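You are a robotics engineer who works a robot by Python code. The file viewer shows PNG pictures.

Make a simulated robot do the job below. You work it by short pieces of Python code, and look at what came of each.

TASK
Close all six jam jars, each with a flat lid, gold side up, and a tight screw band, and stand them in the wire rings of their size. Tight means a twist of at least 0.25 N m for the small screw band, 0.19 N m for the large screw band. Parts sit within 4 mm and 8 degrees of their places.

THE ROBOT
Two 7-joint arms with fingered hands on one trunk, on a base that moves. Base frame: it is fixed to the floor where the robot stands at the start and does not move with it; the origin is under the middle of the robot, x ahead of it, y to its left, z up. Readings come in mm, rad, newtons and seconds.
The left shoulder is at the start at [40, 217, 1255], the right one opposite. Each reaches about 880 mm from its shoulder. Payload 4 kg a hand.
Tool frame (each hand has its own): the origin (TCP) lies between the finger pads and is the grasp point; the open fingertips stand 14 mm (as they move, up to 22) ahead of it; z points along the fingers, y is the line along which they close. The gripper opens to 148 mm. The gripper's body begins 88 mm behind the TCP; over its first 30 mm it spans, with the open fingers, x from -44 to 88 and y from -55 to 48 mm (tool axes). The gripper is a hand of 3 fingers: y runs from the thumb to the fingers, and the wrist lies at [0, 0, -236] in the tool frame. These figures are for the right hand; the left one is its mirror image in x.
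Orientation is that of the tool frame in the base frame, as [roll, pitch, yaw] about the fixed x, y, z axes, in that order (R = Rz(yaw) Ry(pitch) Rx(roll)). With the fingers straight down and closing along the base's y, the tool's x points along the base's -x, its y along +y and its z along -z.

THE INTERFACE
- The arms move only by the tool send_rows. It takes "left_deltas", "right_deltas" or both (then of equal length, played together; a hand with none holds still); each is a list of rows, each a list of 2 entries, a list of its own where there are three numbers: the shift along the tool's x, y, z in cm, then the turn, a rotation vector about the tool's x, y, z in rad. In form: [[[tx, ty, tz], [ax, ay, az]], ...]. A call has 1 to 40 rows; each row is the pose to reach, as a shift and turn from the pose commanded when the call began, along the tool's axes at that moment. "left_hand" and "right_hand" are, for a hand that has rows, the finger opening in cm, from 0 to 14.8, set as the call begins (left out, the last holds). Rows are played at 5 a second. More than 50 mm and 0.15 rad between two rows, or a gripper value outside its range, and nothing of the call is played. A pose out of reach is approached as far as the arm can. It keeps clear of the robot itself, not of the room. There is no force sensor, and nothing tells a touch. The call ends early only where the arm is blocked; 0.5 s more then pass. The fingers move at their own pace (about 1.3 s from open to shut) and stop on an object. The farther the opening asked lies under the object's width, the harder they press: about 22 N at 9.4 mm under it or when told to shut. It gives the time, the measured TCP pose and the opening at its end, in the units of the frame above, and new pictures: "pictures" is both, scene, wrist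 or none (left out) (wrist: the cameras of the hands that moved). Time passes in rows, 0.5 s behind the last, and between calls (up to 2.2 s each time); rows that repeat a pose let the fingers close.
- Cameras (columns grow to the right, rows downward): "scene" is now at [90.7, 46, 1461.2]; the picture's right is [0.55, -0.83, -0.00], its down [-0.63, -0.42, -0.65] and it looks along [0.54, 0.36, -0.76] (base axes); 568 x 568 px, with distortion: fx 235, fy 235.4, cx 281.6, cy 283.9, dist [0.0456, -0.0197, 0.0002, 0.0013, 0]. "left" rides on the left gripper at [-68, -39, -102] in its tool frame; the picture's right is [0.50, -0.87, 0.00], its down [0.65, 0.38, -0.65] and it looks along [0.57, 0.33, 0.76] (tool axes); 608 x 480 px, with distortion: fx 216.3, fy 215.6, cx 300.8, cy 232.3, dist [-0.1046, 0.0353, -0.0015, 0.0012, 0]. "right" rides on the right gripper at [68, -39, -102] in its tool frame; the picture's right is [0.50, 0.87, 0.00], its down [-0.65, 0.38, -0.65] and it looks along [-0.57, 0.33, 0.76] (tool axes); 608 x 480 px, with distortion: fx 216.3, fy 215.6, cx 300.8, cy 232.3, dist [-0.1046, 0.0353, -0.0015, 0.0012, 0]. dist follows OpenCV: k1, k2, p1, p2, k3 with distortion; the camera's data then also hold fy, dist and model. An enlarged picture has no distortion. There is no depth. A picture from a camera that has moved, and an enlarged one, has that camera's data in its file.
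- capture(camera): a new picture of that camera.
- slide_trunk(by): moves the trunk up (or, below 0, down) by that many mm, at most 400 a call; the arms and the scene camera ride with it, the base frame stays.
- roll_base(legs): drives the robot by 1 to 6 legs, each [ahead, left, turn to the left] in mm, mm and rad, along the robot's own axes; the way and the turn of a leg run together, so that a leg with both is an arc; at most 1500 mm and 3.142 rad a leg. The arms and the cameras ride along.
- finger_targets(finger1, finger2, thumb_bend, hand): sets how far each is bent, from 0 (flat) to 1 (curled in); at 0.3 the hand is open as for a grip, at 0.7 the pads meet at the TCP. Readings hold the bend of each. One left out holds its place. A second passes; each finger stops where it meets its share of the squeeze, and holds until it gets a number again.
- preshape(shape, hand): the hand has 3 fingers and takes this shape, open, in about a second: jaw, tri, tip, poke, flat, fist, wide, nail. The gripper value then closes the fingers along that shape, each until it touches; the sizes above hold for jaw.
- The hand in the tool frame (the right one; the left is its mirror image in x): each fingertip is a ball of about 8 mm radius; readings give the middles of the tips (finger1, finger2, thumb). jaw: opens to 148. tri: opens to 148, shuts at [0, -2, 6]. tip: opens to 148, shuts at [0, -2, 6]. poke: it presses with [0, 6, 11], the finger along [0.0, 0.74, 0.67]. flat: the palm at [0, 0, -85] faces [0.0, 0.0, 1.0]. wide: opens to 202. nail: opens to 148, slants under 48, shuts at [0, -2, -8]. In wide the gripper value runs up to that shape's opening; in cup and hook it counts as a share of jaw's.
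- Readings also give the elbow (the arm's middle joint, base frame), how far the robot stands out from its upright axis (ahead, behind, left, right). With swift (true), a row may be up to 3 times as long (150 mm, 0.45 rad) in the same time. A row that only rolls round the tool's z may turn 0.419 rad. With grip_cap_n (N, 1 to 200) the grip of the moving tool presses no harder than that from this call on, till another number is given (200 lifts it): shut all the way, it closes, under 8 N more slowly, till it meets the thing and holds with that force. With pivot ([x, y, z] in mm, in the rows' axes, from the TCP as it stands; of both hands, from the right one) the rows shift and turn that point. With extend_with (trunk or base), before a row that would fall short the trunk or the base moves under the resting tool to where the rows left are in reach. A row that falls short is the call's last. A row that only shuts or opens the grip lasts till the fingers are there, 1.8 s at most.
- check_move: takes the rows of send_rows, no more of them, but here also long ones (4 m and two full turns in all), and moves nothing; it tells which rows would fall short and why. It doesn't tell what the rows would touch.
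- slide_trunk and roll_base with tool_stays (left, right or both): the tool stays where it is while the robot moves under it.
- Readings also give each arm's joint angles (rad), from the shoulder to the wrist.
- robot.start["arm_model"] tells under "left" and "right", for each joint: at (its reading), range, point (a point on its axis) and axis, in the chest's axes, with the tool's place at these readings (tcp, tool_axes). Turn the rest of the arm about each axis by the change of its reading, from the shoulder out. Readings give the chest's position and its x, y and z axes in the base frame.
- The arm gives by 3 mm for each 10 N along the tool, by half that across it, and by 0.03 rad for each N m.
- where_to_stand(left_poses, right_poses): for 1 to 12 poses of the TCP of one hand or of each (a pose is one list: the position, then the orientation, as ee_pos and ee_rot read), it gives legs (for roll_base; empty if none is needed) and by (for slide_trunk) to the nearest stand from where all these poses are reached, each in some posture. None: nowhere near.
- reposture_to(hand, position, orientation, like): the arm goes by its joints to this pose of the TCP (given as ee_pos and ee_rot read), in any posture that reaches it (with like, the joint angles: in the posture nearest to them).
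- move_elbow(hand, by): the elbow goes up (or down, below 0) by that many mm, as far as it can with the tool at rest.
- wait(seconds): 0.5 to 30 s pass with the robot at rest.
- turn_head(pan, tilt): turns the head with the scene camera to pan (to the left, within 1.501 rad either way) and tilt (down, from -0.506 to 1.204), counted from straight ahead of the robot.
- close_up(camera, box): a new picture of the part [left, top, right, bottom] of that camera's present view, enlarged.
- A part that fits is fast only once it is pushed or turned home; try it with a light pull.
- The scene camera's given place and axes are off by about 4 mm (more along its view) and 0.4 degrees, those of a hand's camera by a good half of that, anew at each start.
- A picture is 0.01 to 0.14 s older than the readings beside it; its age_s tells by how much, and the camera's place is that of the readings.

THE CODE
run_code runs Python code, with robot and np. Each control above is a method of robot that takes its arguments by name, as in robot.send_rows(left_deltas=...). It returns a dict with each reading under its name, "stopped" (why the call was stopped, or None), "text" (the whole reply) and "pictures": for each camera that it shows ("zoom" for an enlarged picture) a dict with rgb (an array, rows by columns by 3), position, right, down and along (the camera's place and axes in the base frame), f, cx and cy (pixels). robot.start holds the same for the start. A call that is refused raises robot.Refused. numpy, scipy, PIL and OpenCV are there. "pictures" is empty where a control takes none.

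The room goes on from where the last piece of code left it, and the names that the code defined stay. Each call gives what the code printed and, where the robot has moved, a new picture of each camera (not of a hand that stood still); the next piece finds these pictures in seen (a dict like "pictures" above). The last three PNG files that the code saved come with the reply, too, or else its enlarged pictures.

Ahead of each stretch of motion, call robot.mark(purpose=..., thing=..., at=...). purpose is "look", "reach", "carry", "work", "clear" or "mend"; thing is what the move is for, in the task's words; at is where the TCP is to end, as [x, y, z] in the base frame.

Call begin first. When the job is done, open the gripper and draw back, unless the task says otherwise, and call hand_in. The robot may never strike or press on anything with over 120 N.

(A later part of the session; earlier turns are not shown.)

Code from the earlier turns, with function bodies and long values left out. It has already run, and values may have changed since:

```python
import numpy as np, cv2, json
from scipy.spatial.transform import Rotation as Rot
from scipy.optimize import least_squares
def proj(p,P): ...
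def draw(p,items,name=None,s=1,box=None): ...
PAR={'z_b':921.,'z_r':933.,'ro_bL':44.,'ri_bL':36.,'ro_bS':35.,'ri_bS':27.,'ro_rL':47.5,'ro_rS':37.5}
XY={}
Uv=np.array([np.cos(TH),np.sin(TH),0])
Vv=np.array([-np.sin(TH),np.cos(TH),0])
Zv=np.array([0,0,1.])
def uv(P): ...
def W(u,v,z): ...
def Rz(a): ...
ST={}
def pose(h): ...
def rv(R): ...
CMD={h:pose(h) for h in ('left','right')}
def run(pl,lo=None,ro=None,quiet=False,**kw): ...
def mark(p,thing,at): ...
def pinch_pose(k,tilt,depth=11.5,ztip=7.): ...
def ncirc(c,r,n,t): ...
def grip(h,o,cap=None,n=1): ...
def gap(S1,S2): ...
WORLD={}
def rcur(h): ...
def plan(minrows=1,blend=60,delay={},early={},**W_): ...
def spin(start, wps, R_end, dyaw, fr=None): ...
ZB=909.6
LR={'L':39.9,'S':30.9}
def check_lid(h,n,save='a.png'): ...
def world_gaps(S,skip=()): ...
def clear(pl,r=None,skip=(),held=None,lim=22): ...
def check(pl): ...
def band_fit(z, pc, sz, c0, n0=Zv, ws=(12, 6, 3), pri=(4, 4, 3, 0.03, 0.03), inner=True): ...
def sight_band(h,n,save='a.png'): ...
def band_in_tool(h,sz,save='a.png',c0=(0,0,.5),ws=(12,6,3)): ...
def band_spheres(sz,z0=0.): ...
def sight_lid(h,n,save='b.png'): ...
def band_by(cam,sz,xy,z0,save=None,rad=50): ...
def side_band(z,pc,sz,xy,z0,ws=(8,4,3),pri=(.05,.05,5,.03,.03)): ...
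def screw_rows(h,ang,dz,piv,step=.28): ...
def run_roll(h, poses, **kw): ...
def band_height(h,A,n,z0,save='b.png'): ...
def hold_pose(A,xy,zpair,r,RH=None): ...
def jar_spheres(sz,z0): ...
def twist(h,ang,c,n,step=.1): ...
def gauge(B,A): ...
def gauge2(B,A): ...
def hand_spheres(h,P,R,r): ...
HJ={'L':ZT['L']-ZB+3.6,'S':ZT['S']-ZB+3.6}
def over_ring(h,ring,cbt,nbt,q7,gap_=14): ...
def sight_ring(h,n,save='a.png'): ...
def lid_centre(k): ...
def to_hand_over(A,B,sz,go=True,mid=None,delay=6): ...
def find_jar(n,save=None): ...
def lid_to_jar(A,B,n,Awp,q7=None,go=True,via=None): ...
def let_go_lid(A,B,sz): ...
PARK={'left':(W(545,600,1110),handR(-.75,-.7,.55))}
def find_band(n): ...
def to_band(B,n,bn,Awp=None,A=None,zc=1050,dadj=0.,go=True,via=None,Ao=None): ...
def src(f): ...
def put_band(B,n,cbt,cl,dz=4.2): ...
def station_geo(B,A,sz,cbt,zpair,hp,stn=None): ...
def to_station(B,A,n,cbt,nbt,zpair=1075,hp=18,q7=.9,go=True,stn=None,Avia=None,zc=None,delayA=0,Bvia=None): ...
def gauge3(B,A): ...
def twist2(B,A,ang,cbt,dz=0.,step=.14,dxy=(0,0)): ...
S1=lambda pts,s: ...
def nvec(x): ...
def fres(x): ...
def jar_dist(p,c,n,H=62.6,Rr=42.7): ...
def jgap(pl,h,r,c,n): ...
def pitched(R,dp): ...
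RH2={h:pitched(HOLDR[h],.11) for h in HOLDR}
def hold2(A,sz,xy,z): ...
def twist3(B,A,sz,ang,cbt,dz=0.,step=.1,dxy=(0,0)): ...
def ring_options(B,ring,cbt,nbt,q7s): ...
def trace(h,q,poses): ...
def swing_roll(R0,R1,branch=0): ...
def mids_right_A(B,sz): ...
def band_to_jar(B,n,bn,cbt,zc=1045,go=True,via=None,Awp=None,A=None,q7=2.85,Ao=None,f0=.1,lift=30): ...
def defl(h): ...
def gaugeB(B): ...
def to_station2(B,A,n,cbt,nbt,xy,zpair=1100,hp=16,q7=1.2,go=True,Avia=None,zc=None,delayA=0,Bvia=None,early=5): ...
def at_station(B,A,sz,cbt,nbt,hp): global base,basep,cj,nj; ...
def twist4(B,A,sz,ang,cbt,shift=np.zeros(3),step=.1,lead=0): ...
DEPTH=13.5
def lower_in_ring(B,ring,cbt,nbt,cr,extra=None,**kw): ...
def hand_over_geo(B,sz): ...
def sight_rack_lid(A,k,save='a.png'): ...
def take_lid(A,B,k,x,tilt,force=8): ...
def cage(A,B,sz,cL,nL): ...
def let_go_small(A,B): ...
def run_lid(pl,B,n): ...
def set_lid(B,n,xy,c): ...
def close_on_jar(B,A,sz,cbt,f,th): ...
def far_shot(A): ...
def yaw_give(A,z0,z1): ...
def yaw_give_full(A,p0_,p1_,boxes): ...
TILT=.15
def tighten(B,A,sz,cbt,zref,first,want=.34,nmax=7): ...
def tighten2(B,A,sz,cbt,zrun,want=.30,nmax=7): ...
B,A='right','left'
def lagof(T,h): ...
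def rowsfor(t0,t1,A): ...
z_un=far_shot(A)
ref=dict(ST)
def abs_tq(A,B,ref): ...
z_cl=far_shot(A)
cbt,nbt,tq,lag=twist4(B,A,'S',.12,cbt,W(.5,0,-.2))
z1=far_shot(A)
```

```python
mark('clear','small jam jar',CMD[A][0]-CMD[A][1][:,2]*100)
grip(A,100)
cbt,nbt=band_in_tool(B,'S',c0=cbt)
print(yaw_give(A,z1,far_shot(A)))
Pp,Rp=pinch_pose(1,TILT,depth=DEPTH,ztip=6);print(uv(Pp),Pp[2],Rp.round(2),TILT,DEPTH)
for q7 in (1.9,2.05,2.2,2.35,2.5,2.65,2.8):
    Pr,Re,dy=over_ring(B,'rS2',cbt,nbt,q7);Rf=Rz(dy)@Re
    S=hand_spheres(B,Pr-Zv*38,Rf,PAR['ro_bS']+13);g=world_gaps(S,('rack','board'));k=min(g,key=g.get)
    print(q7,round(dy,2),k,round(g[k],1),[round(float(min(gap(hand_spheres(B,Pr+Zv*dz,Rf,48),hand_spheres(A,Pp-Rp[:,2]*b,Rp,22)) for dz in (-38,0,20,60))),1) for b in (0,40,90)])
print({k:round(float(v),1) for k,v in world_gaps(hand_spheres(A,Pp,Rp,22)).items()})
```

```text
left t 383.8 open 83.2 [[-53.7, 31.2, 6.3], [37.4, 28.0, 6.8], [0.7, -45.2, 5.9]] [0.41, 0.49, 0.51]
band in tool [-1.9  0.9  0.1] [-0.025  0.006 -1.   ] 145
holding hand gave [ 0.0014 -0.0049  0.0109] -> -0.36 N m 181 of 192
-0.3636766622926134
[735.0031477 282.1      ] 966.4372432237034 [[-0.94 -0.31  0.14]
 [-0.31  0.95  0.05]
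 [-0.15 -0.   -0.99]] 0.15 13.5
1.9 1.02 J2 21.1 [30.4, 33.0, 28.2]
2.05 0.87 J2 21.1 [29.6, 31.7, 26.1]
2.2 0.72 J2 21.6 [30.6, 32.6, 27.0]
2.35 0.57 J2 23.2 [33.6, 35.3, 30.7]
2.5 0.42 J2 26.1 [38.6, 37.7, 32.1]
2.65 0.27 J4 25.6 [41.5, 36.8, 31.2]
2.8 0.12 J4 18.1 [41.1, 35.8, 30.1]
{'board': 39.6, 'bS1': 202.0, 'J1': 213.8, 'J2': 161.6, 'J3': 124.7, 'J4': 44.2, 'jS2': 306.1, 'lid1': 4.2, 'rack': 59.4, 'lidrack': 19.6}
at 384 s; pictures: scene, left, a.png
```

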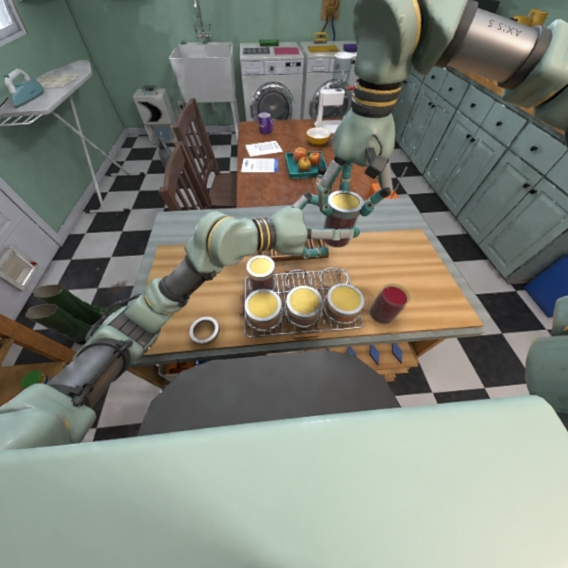

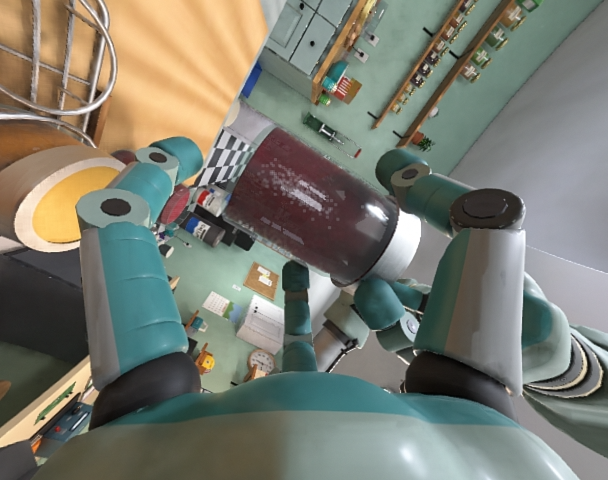

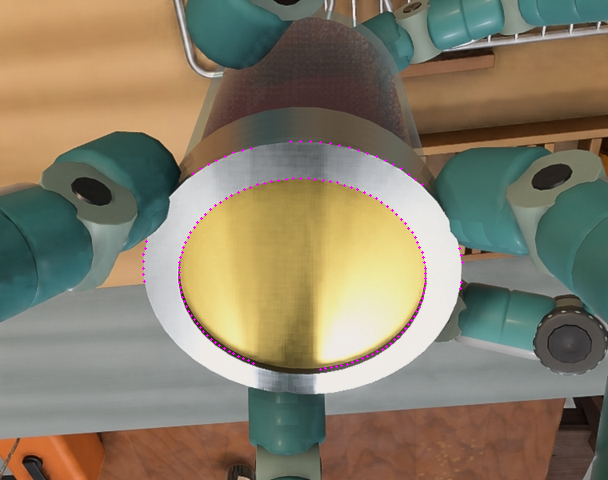

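```python
cbt,nbt=band_in_tool(B,'S',c0=cbt)
Pr,Re,dy=over_ring(B,'rS2',cbt,nbt,2.55)
PA,RA=CMD[A];P,R=CMD[B]
F,a=swing_roll(RA,Rp);print('roll',a)
Aend=W(610,330,1160)
Awp=[(PA-RA[:,2]*70,RA,30),(PA-RA[:,2]*125+Zv*6,F(.08,.08)),(Aend,F(.35,.35))]
pl=plan(**{A:Awp,B:spin(CMD[B],[(Pr+Zv*45,30),(Pr,18)],Re,dy,fr=[.9,1])},delay={B:5},blend=40)
g,ww=clear(pl,held={B:jar_spheres('S',cbt[2])},r={A:58},skip=('board',));print(check(pl),dy)
for i in range(len(pl[A])):
    SB=np.vstack([hand_spheres(B,*pl[B][i],rcur(B))]);J=jar_spheres('S',cbt[2]);J=np.c_[pl[B][i][0]+J[:,:3]@pl[B][i][1].T,J[:,3]];SA=hand_spheres(A,*pl[A][i],58)
    print(i,np.r_[uv(pl[A][i][0]),pl[A][i][0][2]].round(),np.r_[uv(pl[B][i][0]),pl[B][i][0][2]].round(),round(float(gap(SA,SB)),1),round(float(gap(SA,J)),1))
```

```text
band in tool [-1.6  1.1  0.1] [-0.024  0.006 -1.   ] 145
roll 1.479994558505041
N 14 hands (5.9, 1) near {'r:J2': (14.5, 13), 'r:rack': (12.0, 13)}
True 0.3745174522820167
0 [ 596.  118. 1123.] [ 600.  100. 1180.] 19.4 6.6
1 [ 593.  128. 1125.] [ 600.  100. 1180.] 25.5 5.9
2 [ 587.  144. 1129.] [ 600.  100. 1180.] 31.5 15.4
3 [ 581.  163. 1134.] [ 600.  100. 1180.] 32.8 33.2
4 [ 574.  183. 1139.] [ 600.  100. 1180.] 39.4 49.4
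5 [ 566.  206. 1147.] [ 600.  104. 1176.] 48.5 65.4
6 [ 563.  231. 1154.] [ 599.  116. 1163.] 50.7 78.9
7 [ 568.  250. 1156.] [ 597.  134. 1145.] 39.5 80.5
8 [ 578.  268. 1157.] [ 596.  152. 1125.] 28.1 81.4
9 [ 588.  287. 1158.] [ 595.  170. 1106.] 26.1 86.7
10 [ 597.  305. 1159.] [ 594.  177. 1089.] 40.4 99.2
11 [ 604.  319. 1160.] [ 594.  178. 1073.] 57.9 115.6
12 [ 609.  327. 1160.] [ 594.  178. 1058.] 67.5 130.1
13 [ 610.  330. 1160.] [ 594.  178. 1053.] 70.1 135.5
at 384 s; pictures: scene, a.png
```

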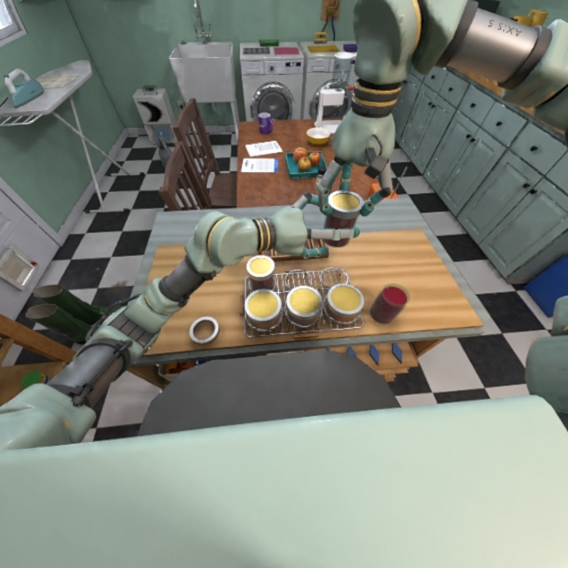

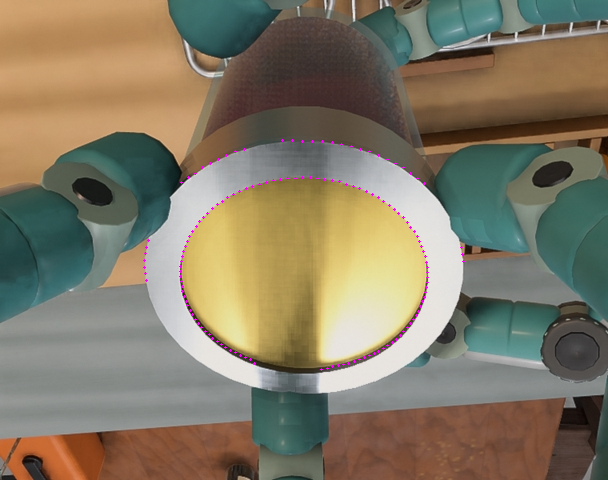

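```python
pl=plan(**{A:Awp,B:spin(CMD[B],[(Pr+Zv*45,30),(Pr,18)],Re,dy,fr=[.9,1])},delay={B:7},early={A:1},blend=40)
g,ww=clear(pl,held={B:jar_spheres('S',cbt[2])},r={A:58},skip=('board',));assert check(pl) and g>4
mark('carry','small jam jar',Pr);run(pl)
cbt,nbt=band_in_tool(B,'S',c0=cbt,save='b.png');cr=sight_ring(B,'rS2')
P,R=CMD[B];print('jar foot',uv(P+R@(cbt-nbt*(HJ['S']-17))).round(1),'tilt',uv(R@nbt).round(3))
```

```text
N 16 hands (5.6, 1) near {'r:J2': (14.5, 15), 'r:rack': (12.0, 15)}
left t 388.4 uvz [ 609.8  330.4 1159.9] err [-0.2  0.4 -0.1] [-0.001  0.003  0.002] open 100.2 q [ 1.2   0.77 -0.89  2.13 -2.06  1.38  0.2 ] elb [ 429.  726. 1179.]
right t 388.4 uvz [ 593.9  180.  1052.7] err [-0.2  1.6  0.2] [ 0.005  0.006 -0.002] open 60.6 q [ 1.66  0.48 -1.59  1.87 -2.12  1.89  2.61] elb [ 507.  -88. 1291.]
band in tool [ 0.4  0.9 -0.1] [-0.01   0.002 -1.   ] 173
ring [596.8 176.9] shift [ 0.8 -2.1] 42
jar foot [595.2 179.5] tilt [-0.015 -0.001]
at 388 s; pictures: scene, right, left, b.png, a.png
```

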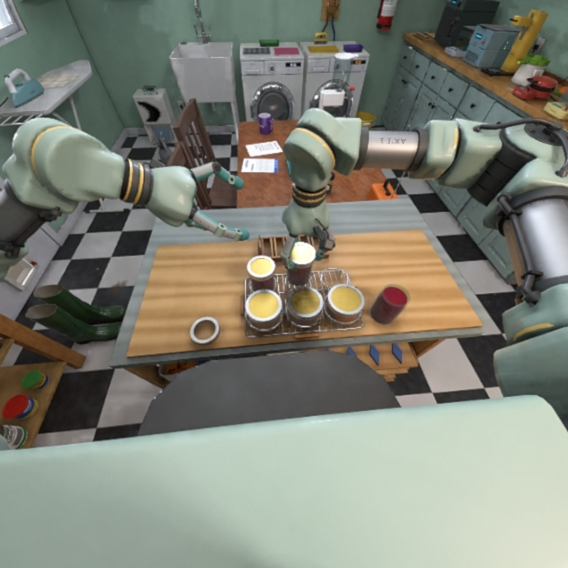

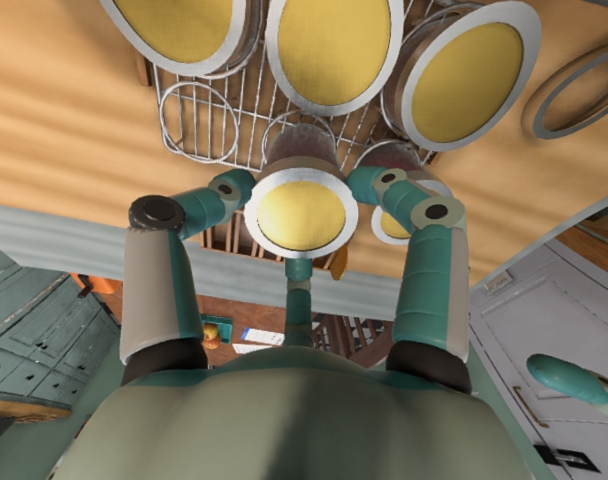

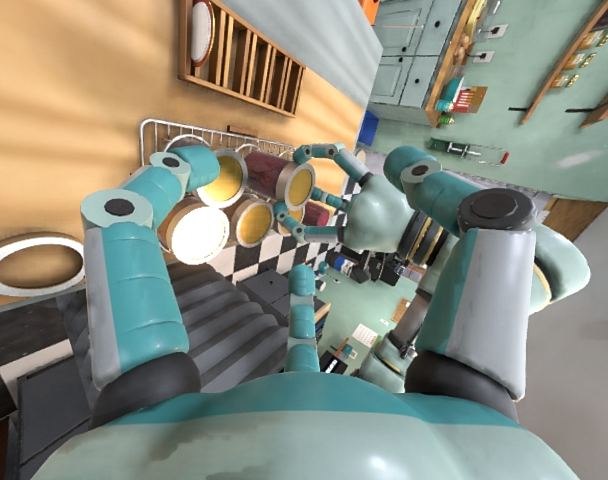

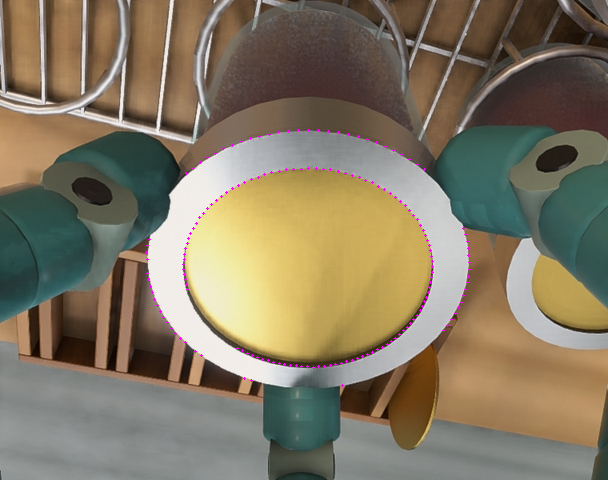

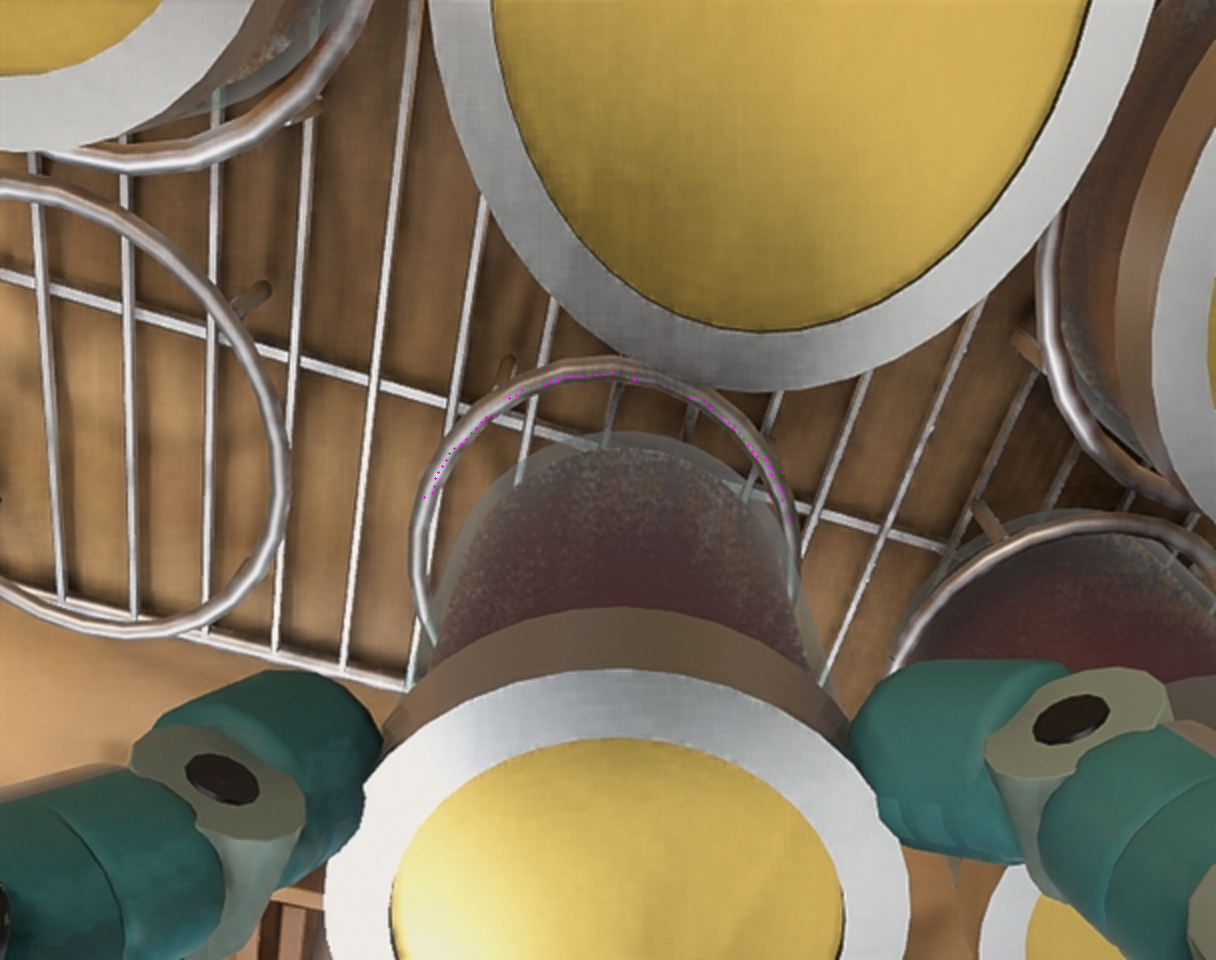

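```python
foot=P+R@(cbt-nbt*(HJ['S']-17));cr2=foot+.8*(cr-foot)+W(-.3,0,0)
Amid=(W(680,325,1095),F(.8,.8))
cbt,nbt=lower_in_ring(B,'rS2',cbt,nbt,cr2,extra={A:[Amid]},lo=26)
```

```text
N 9 hands (71.0, 0) near {}
right t 390.8 uvz [ 595.5  177.6 1013.2] err [0.4 1.2 1.4] [ 0.005  0.006 -0.002] open 60.6 q [ 1.58  0.49 -1.62  1.87 -2.18  1.84  2.64] elb [ 503.  -91. 1264.]
left t 390.8 uvz [ 679.6  325.2 1095. ] err [-0.4  0.2  0. ] [ 0.002 -0.002  0.002] open 24.6 q [ 1.6   0.48 -1.43  1.7  -2.16  1.69 -0.58] elb [ 500.  627. 1279.]
band in tool [ 0.4  1.  -0.3] [-0.012  0.005 -1.   ] 174
band top 1013.5 expected 1013.9
at 391 s; pictures: scene, right, left, a.png, b.png
```

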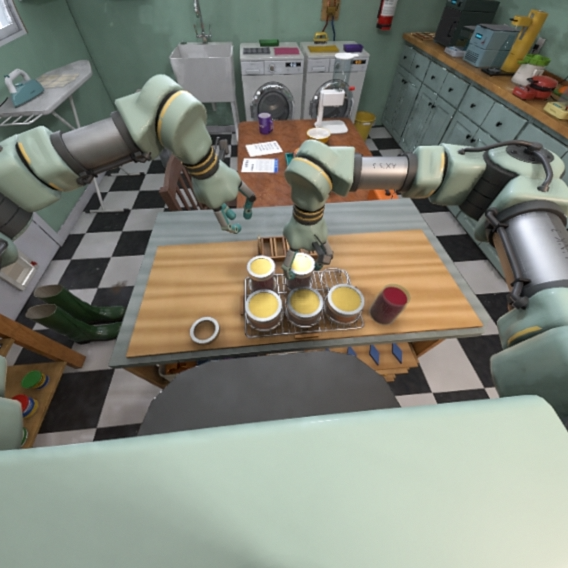

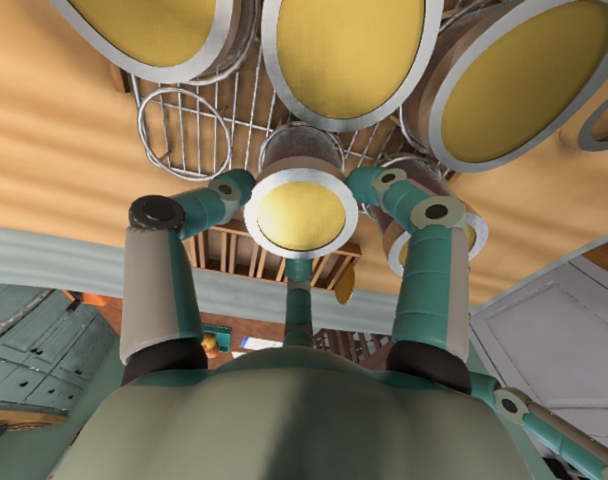

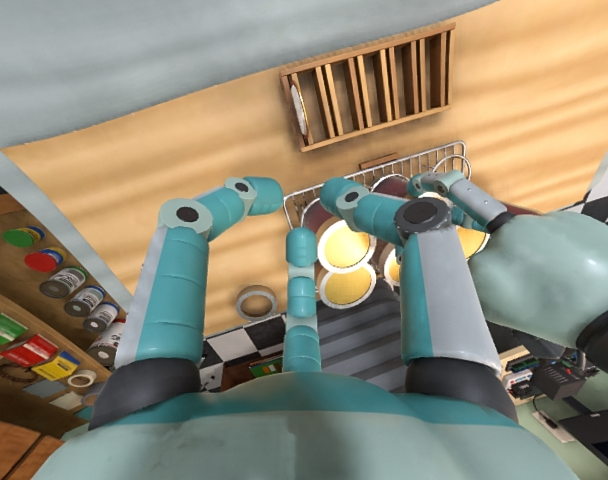

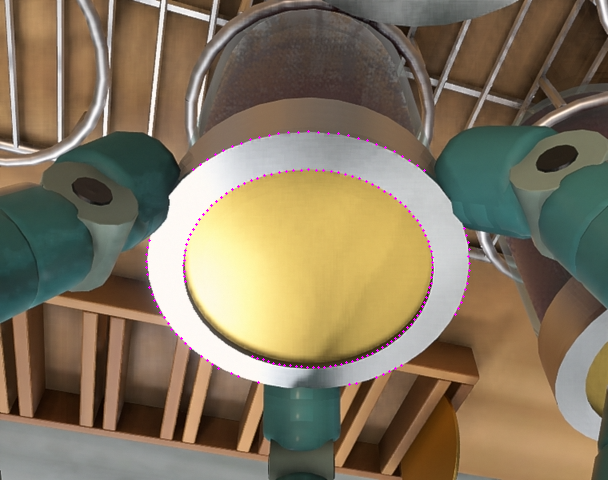

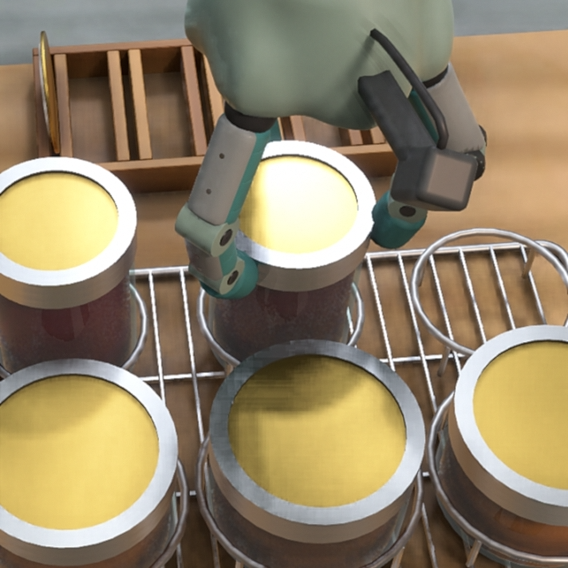

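```python
mark('clear','small jam jar',CMD[B][0]+Zv*48)
grip(B,80)
WORLD['J5']=(XY['rS2'].copy(),34.4,ZB,1014.5)
RA_,HC,RBh,lidA=hand_over_geo(B,'S');P,R=CMD[B]
Q=RBh@R.T
best=min(np.arange(2.4,4.2,.01),key=lambda d:np.linalg.norm(rv(Rz(-d)@RBh@R.T)));print('dy',best,rv(Rz(-best)@RBh@R.T))
Pw=W(570,5,1165)
wpB=spin(CMD[B],[(P+Zv*45,22),(W(590,130,1110),),(Pw,)],Rz(-best)@RBh,best,fr=[0,.3,1])
pre=Pp-Rp[:,2]*40+W(1.2,1.8,0)*0
pl=plan(**{B:wpB,A:[(pre+Zv*25-Uv*4+Vv*4,Rp),(pre,Rp,20)]},delay={A:6},blend=40)
g,ww=clear(pl,r={B:48});print(check(pl))
```

```text
right t 392.0 open 79.6 [[40.8, 23.8, 6.3], [-42.0, 23.7, 5.6], [0.0, -47.8, 6.3]] [0.49, 0.48, 0.49]
dy 2.669999999999994 [-0.14231799 -0.24395653  0.00136197]
N 24 hands (78.2, 1) near {'r:J5': (3.7, 0)}
True
at 392 s; pictures: scene, right
```

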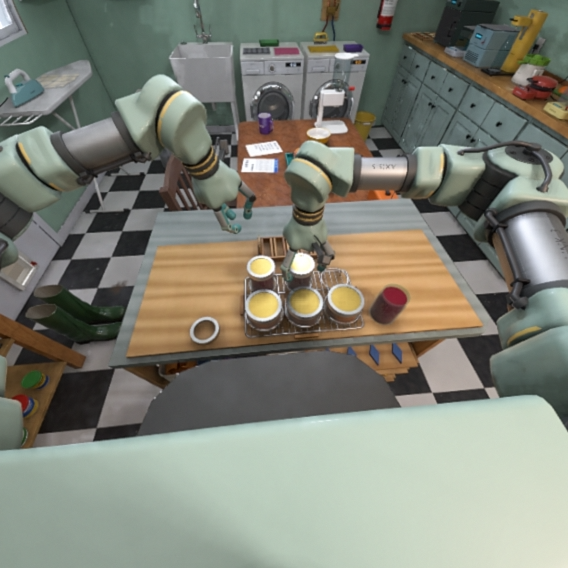

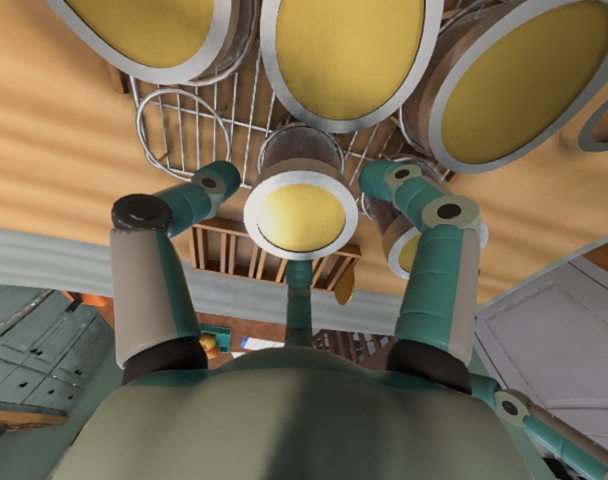

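```python
mark('reach','small flat lid',pre);run(pl)
z,pc,c0,n=sight_rack_lid(A,1)
```

```text
right t 398.2 uvz [ 568.6    7.2 1164.5] err [-1.4  2.2 -0.5] [ 0.003  0.002 -0.003] open 79.6 q [ 2.    0.99 -1.75  1.79 -1.64  1.89 -0.63] elb [ 374. -235. 1351.]
left t 398.2 uvz [ 727.6  281.5 1005.7] err [-1.4 -0.6 -0.3] [-0.003  0.002  0.001] open 24.6 q [ 1.6   0.15 -1.67  1.24 -2.17  1.69 -0.99] elb [ 531.  515. 1267.]
at 398 s; pictures: scene, right, left, a.png
```

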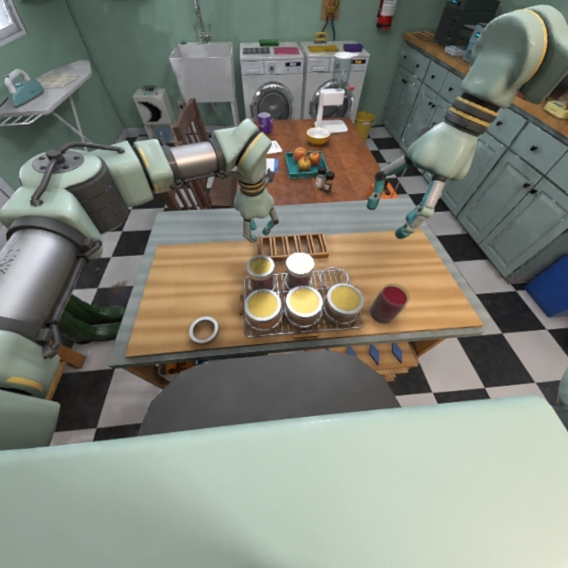

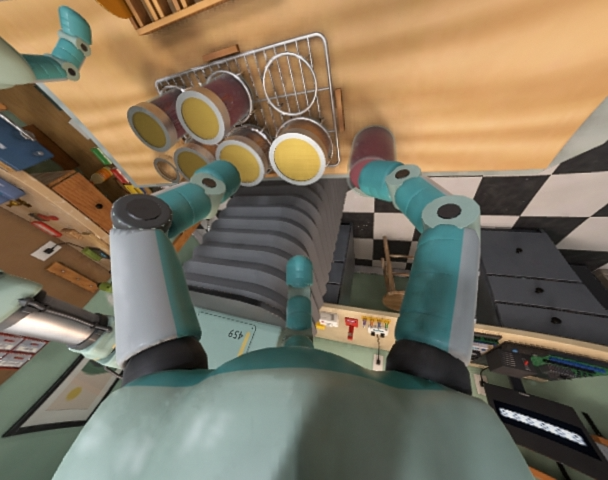

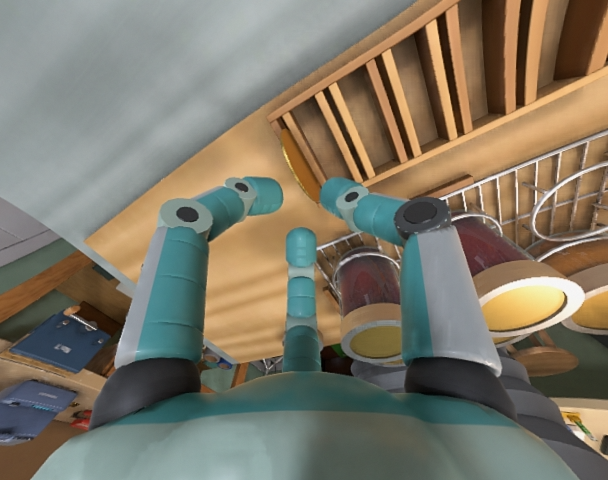

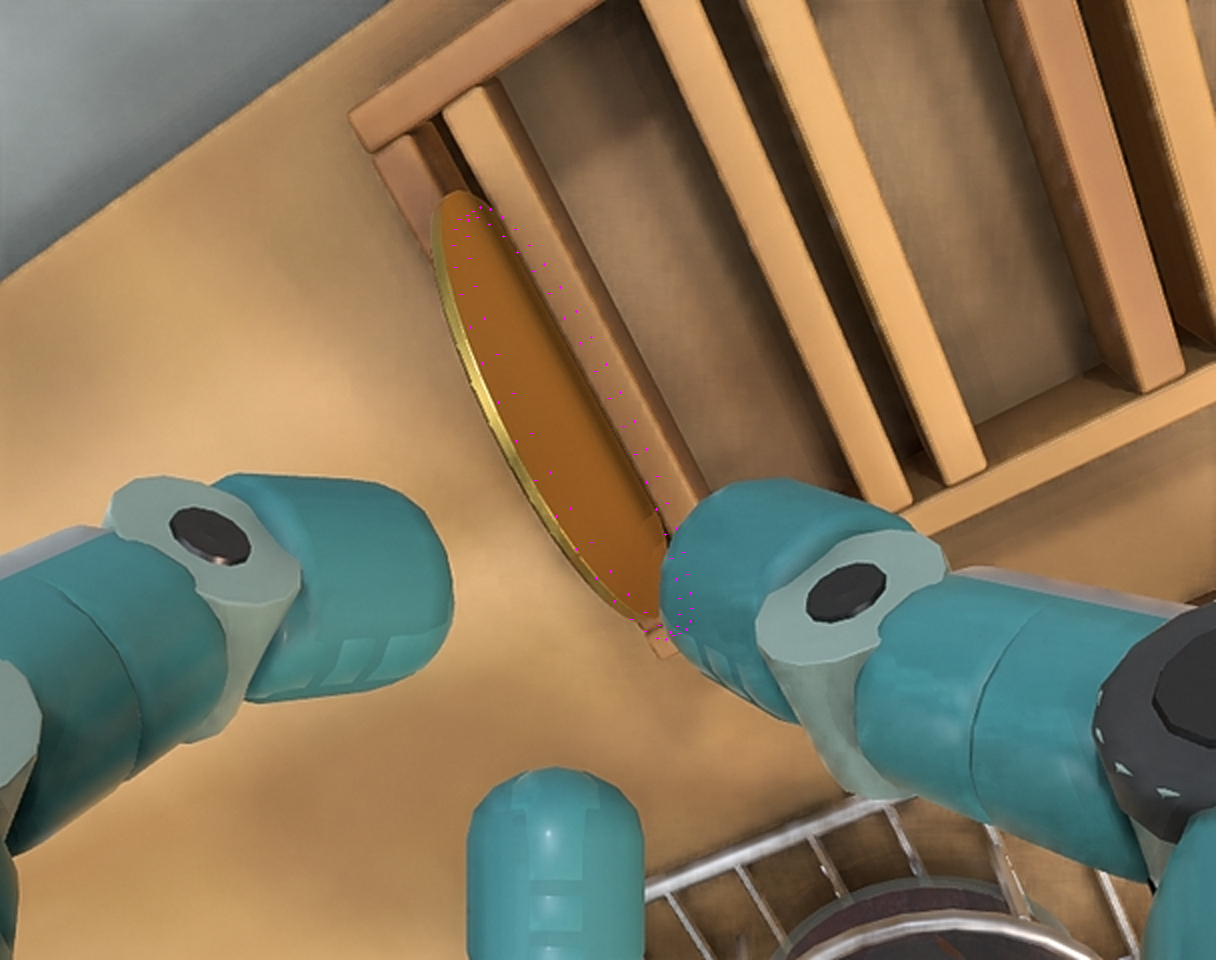

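```python
e1=np.array([(447,195),(433,215),(431,240),(437,280),(452,335),(473,395),(500,450),(530,505),(565,556),(600,595),(630,618)])/2
e2=np.array([(457,190),(443,212),(442,250),(452,300),(470,355),(492,410),(520,465),(548,515),(580,560),(610,595),(640,617),(480,198),(497,215)])/2
def res(x):
    nn=n+Zv*x[3]+Uv*x[4];nn/=np.linalg.norm(nn);c=c0+W(*x[:3]);out=[]
    for e,s in((e1,-1),(e2,1)):
        q=proj(pc,ncirc(c+nn*s,LR['S'],nn,np.arange(720)/720*6.283));out.append(np.linalg.norm(e[:,None]-q[None],axis=2).min(1))
    return np.r_[np.concatenate(out),x[2]/.5,x[3]/.03,x[4]/.01]
s=least_squares(res,[1.5,2,0,0,0],x_scale=[1,1,1,.02,.02],diff_step=None);print(s.x.round(3),np.abs(s.fun).max())
nn=n+Zv*s.x[3]+Uv*s.x[4];c=c0+W(*s.x[:3])
draw(z,[proj(pc,ncirc(c+nn*k,LR['S'],nn,np.arange(60)/60*6.283)) for k in (1,-1)],'a.png',s=2)
top=c+np.cross(Uv,nn)*np.sign(np.cross(Uv,nn)[2])*(LR['S']-DEPTH);top0=lid_centre(1)+Zv*(LR['S']-DEPTH)
print('pinch point vs model',uv(top-top0).round(1),(top-top0)[2])
```

```text
[ 2.894  1.457 -0.529  0.03   0.001] 2.249138041938777
pinch point vs model [2.9 1.3] -0.5288871028170661
at 398 s; pictures: a.png
```

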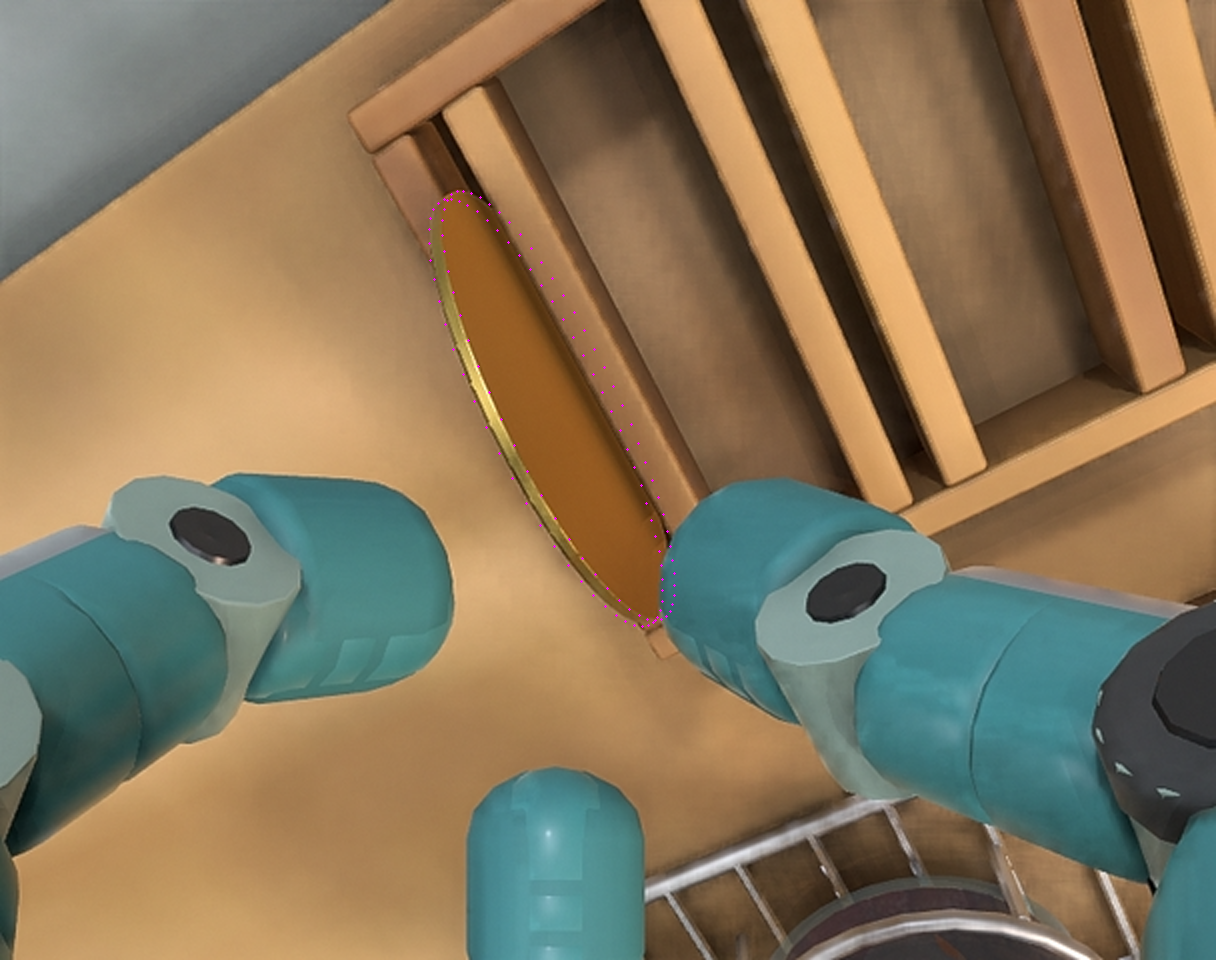

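```python
take_lid(A,B,1,(2.6,1.4,-.3),TILT)
F,a=swing_roll(CMD[A][1],RA_);print(a)
mid=[(W(690,235,1100),F(.4,.4))]
pl=to_hand_over(A,B,'S',go=False,mid=mid,delay=8);print(check(pl))
print([(i,np.r_[uv(p[0]),p[0][2]].round().tolist()) for i,p in enumerate(pl[A])])
for i,p in enumerate(pl[A]):
    g=world_gaps(hand_spheres(A,*p,rcur(A)));print(i,round(g['J4']),round(g['J5']),end=' | ')
```

```text
left t 399.5 uvz [737.  283.  966.5] err [-0.6 -0.5  0.4] [-0.003  0.002  0.001] open 24.6 q [ 1.52  0.13 -1.69  1.17 -2.18  1.62 -1.  ] elb [ 527.  506. 1238.]
left t 400.9 open 3.5 [[-5.6, 5.1, 5.5], [5.9, 6.3, 3.9], [0.1, -9.1, 6.4]] [0.7, 0.7, 0.7]
-0.42406516644752906
N 18 hands (28.6, 17) near {}
True
[(0, [738.0, 284.0, 972.0]), (1, [738.0, 284.0, 984.0]), (2, [737.0, 284.0, 995.0]), (3, [732.0, 284.0, 1014.0]), (4, [722.0, 280.0, 1043.0]), (5, [715.0, 271.0, 1059.0]), (6, [706.0, 259.0, 1073.0]), (7, [698.0, 247.0, 1086.0]), (8, [687.0, 233.0, 1096.0]), (9, [672.0, 217.0, 1101.0]), (10, [655.0, 199.0, 1103.0]), (11, [639.0, 182.0, 1104.0]), (12, [622.0, 165.0, 1106.0]), (13, [606.0, 148.0, 1107.0]), (14, [596.0, 137.0, 1108.0]), (15, [592.0, 134.0, 1108.0]), (16, [592.0, 134.0, 1108.0]), (17, [592.0, 134.0, 1108.0])]
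0 52 91 | 1 52 97 | 2 53 101 | 3 56 102 | 4 66 107 | 5 69 108 | 6 72 101 | 7 77 96 | 8 80 90 | 9 82 82 | 10 82 75 | 11 84 74 | 12 90 75 | 13 82 74 | 14 77 72 | 15 76 71 | 16 76 71 | 17 76 71 |
at 401 s; pictures: scene, left
```

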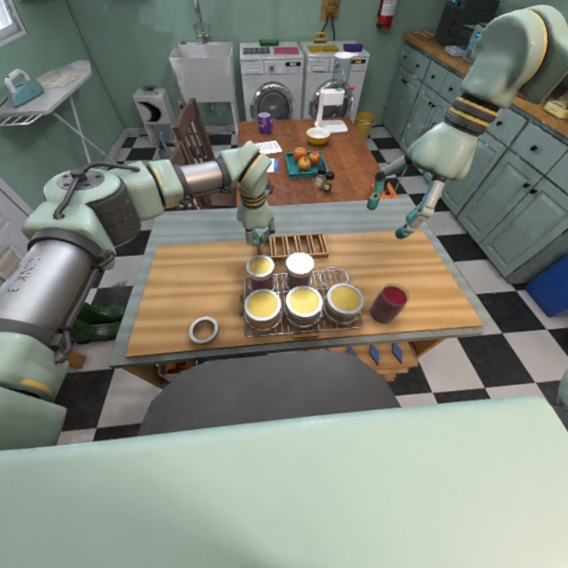

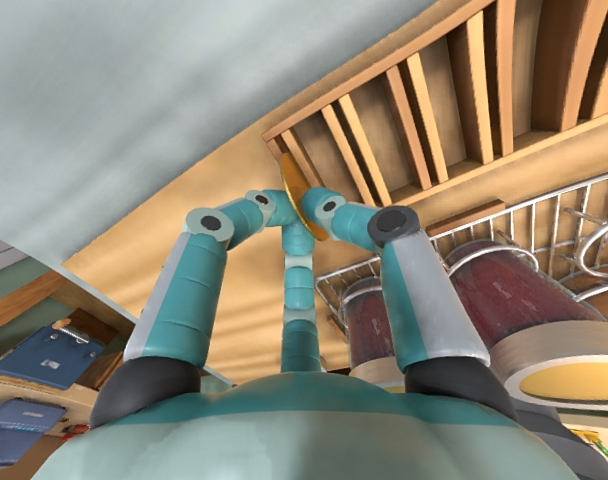

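```python
cL,nL=to_hand_over(A,B,'S',mid=mid,delay=8)
print(uv(cL),cL[2],nL)
```

```text
N 18 hands (28.6, 17) near {}
left t 405.1 uvz [ 591.4  132.5 1110.3] err [-0.7 -1.2  2. ] [-0.005  0.003  0.003] open 2.8 q [ 0.9   0.35 -1.    2.08 -2.51  0.97 -0.07] elb [ 449.  589. 1052.]
right t 405.1 uvz [ 603.8   97.2 1151.8] err [-0.6  0.6  0.9] [ 0.003  0.002 -0.003] open 75.0 q [ 1.89  0.76 -1.68  1.72 -1.63  1.77 -0.44] elb [ 437. -177. 1351.]
[[-5.6, 5.1, 5.5], [5.9, 6.3, 3.9], [0.1, -9.1, 6.4]] 75.0
in A [ 3.7 -2.4 25.9] [ 0.009 -0.995  0.104] 30.8 209 0.46 | B only [ 0.9  0.2 -0.1] 99 0.34
[596.90755621 108.00818738] 1102.7850898556173 [ 0.22590603 -0.32231353  0.91928258]
at 405 s; pictures: scene, right, left, a.png
```

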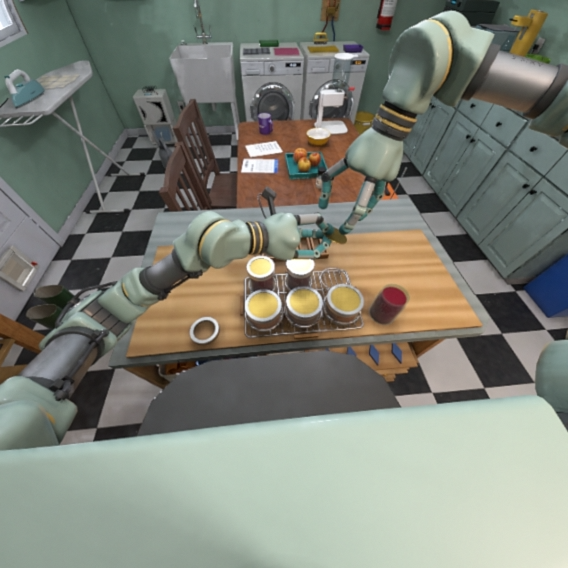

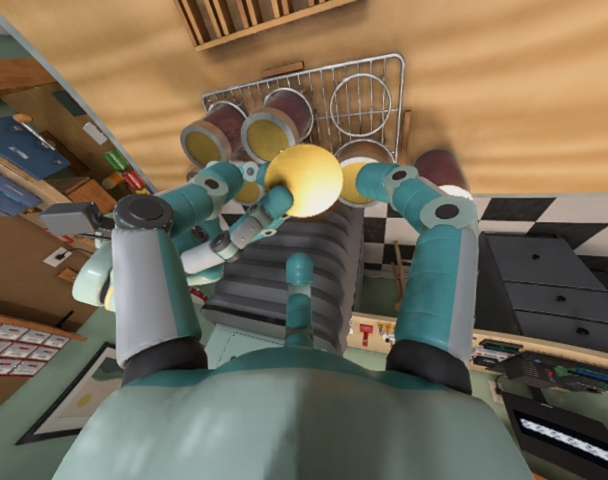

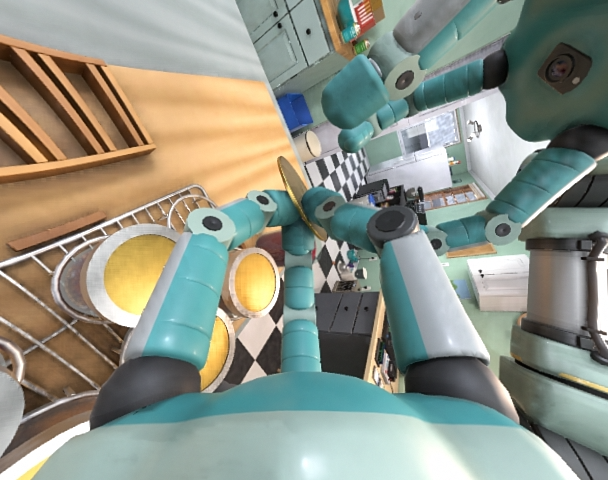

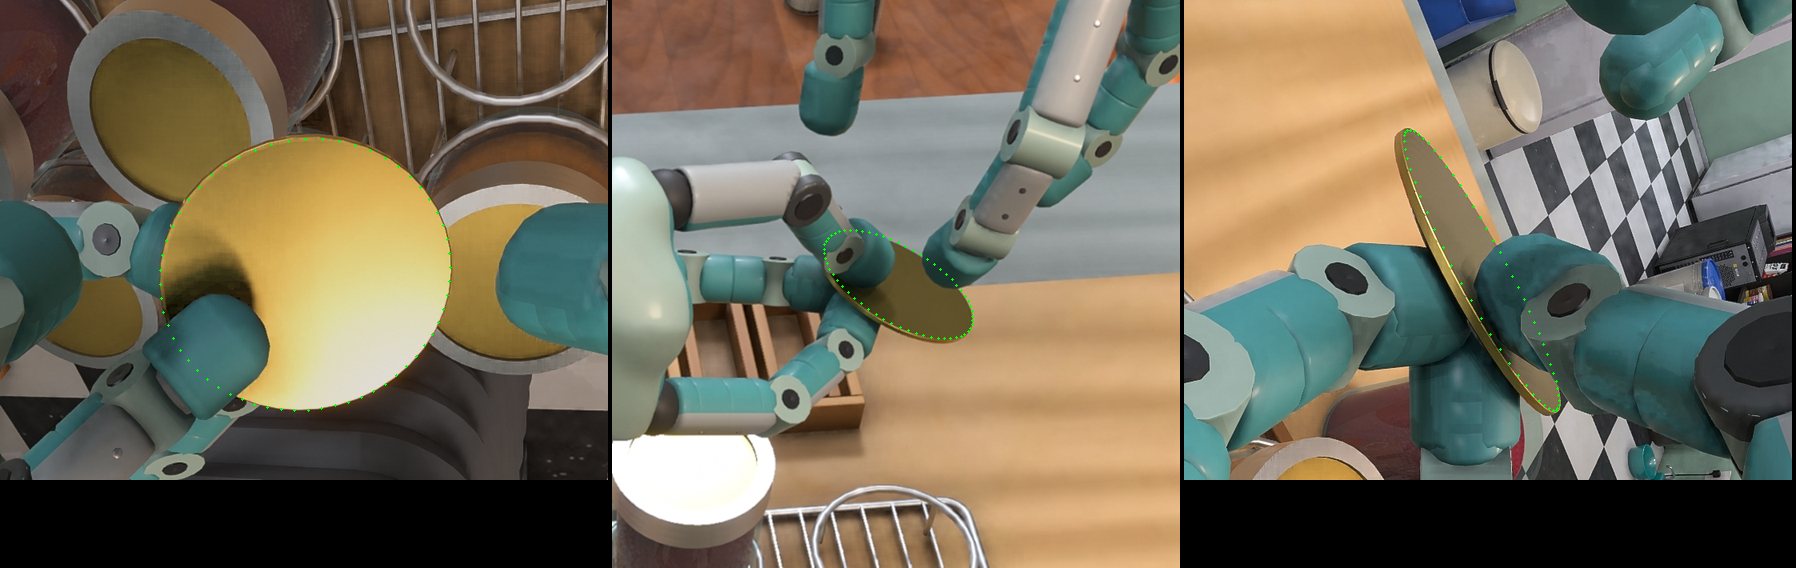

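```python
c,nn=cage(A,B,'S',cL,nL)
```

```text
[(-5.6, -10), (-4.6, -8), (-3.5, -6), (-2.4, -4), (-1.3, -2), (-0.1, 0), (1.0, 2), (0.8, 4), (-0.3, 6), (-1.4, 8), (-2.4, 10)]
N 5 hands (6.0, 4) near {}
lid in tool [ 0.4  0.1 -3. ] [-0.021 -0.006 -1.   ] 30.91 100 0.41
right t 408.2 open 54.4 [[30.9, 17.6, 6.1], [-31.0, 18.3, 5.7], [-0.4, -35.9, 5.2]] [0.55, 0.55, 0.55]
lid in tool [ 0.6  0.3 -3.3] [-0.042 -0.013 -0.999] 30.91 98 0.38
at 408 s; pictures: scene, right, a.png
```

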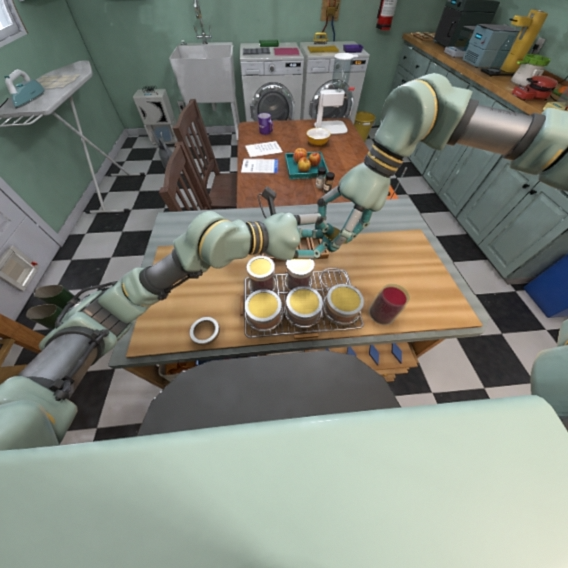

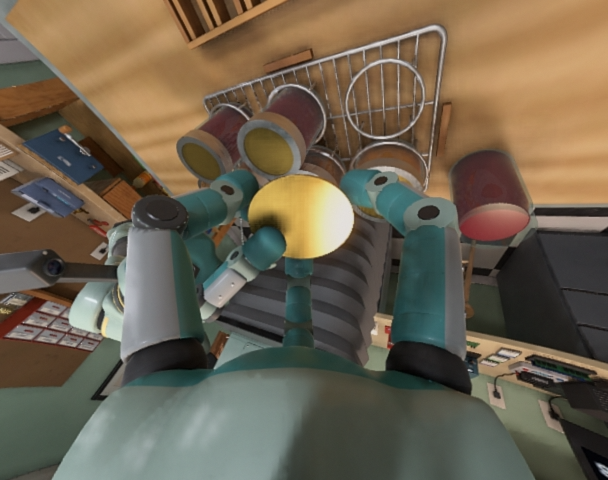

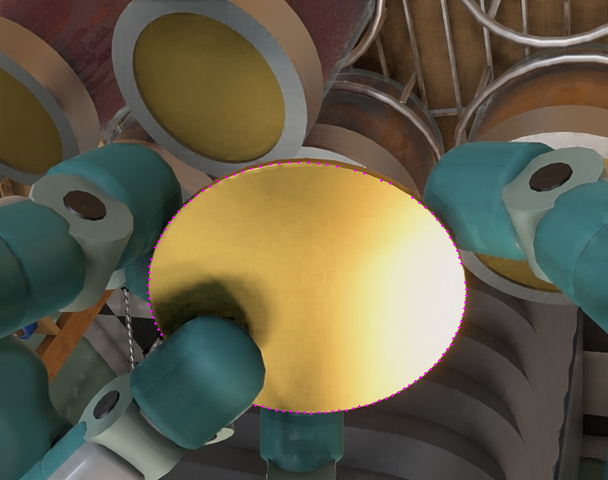

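```python
c,nn=let_go_small(A,B)
xy,m=find_jar('jS2','b.png')
PA1,RA1=CMD[A];print(uv(PARK['left'][0]),PARK['left'][0][2])
Awp=[(PA1-RA1[:,2]*130+Zv*10,RA1),PARK['left']]
pl=lid_to_jar(A,B,'jS2',Awp,q7=-1.5,go=False)
print([(i,np.r_[uv(p[0]),p[0][2]].round().tolist()) for i,p in enumerate(pl[A])])
print(np.linalg.norm(rv(PARK['left'][1]@RH2['left'].T)),np.linalg.norm(rv(RA1@RH2['left'].T)))
```

```text
[[-11.4, 7.0, 5.7], [11.1, 8.6, 6.0], [-0.3, -20.8, 5.8]] [0.67, 0.67, 0.63] [[30.9, 17.6, 6.1], [-31.0, 18.3, 5.7], [0.1, -34.9, 6.3]]
lid in tool [-0.1  1.1 -2.9] [-0.001  0.002 -1.   ] 30.91 99 0.33
jS2 by scene [489.5 -27.7] shift [-0.4  1.8] {'j': 50, 'n': 50}
[545. 600.] 1110.0
N 17 hands (2.2, 0) near {'r:jS2': (19.6, 16)}
dy 1.332752737457503
[(0, [590.0, 139.0, 1110.0]), (1, [586.0, 152.0, 1113.0]), (2, [582.0, 166.0, 1117.0]), (3, [576.0, 183.0, 1125.0]), (4, [566.0, 211.0, 1138.0]), (5, [556.0, 245.0, 1151.0]), (6, [552.0, 283.0, 1152.0]), (7, [551.0, 321.0, 1147.0]), (8, [550.0, 359.0, 1142.0]), (9, [550.0, 397.0, 1137.0]), (10, [549.0, 435.0, 1132.0]), (11, [548.0, 473.0, 1127.0]), (12, [547.0, 511.0, 1122.0]), (13, [546.0, 548.0, 1117.0]), (14, [546.0, 577.0, 1113.0]), (15, [545.0, 594.0, 1111.0]), (16, [545.0, 600.0, 1110.0])]
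0.5856198373414965 1.0499651471893348
at 410 s; pictures: scene, left, a.png, b.png
```

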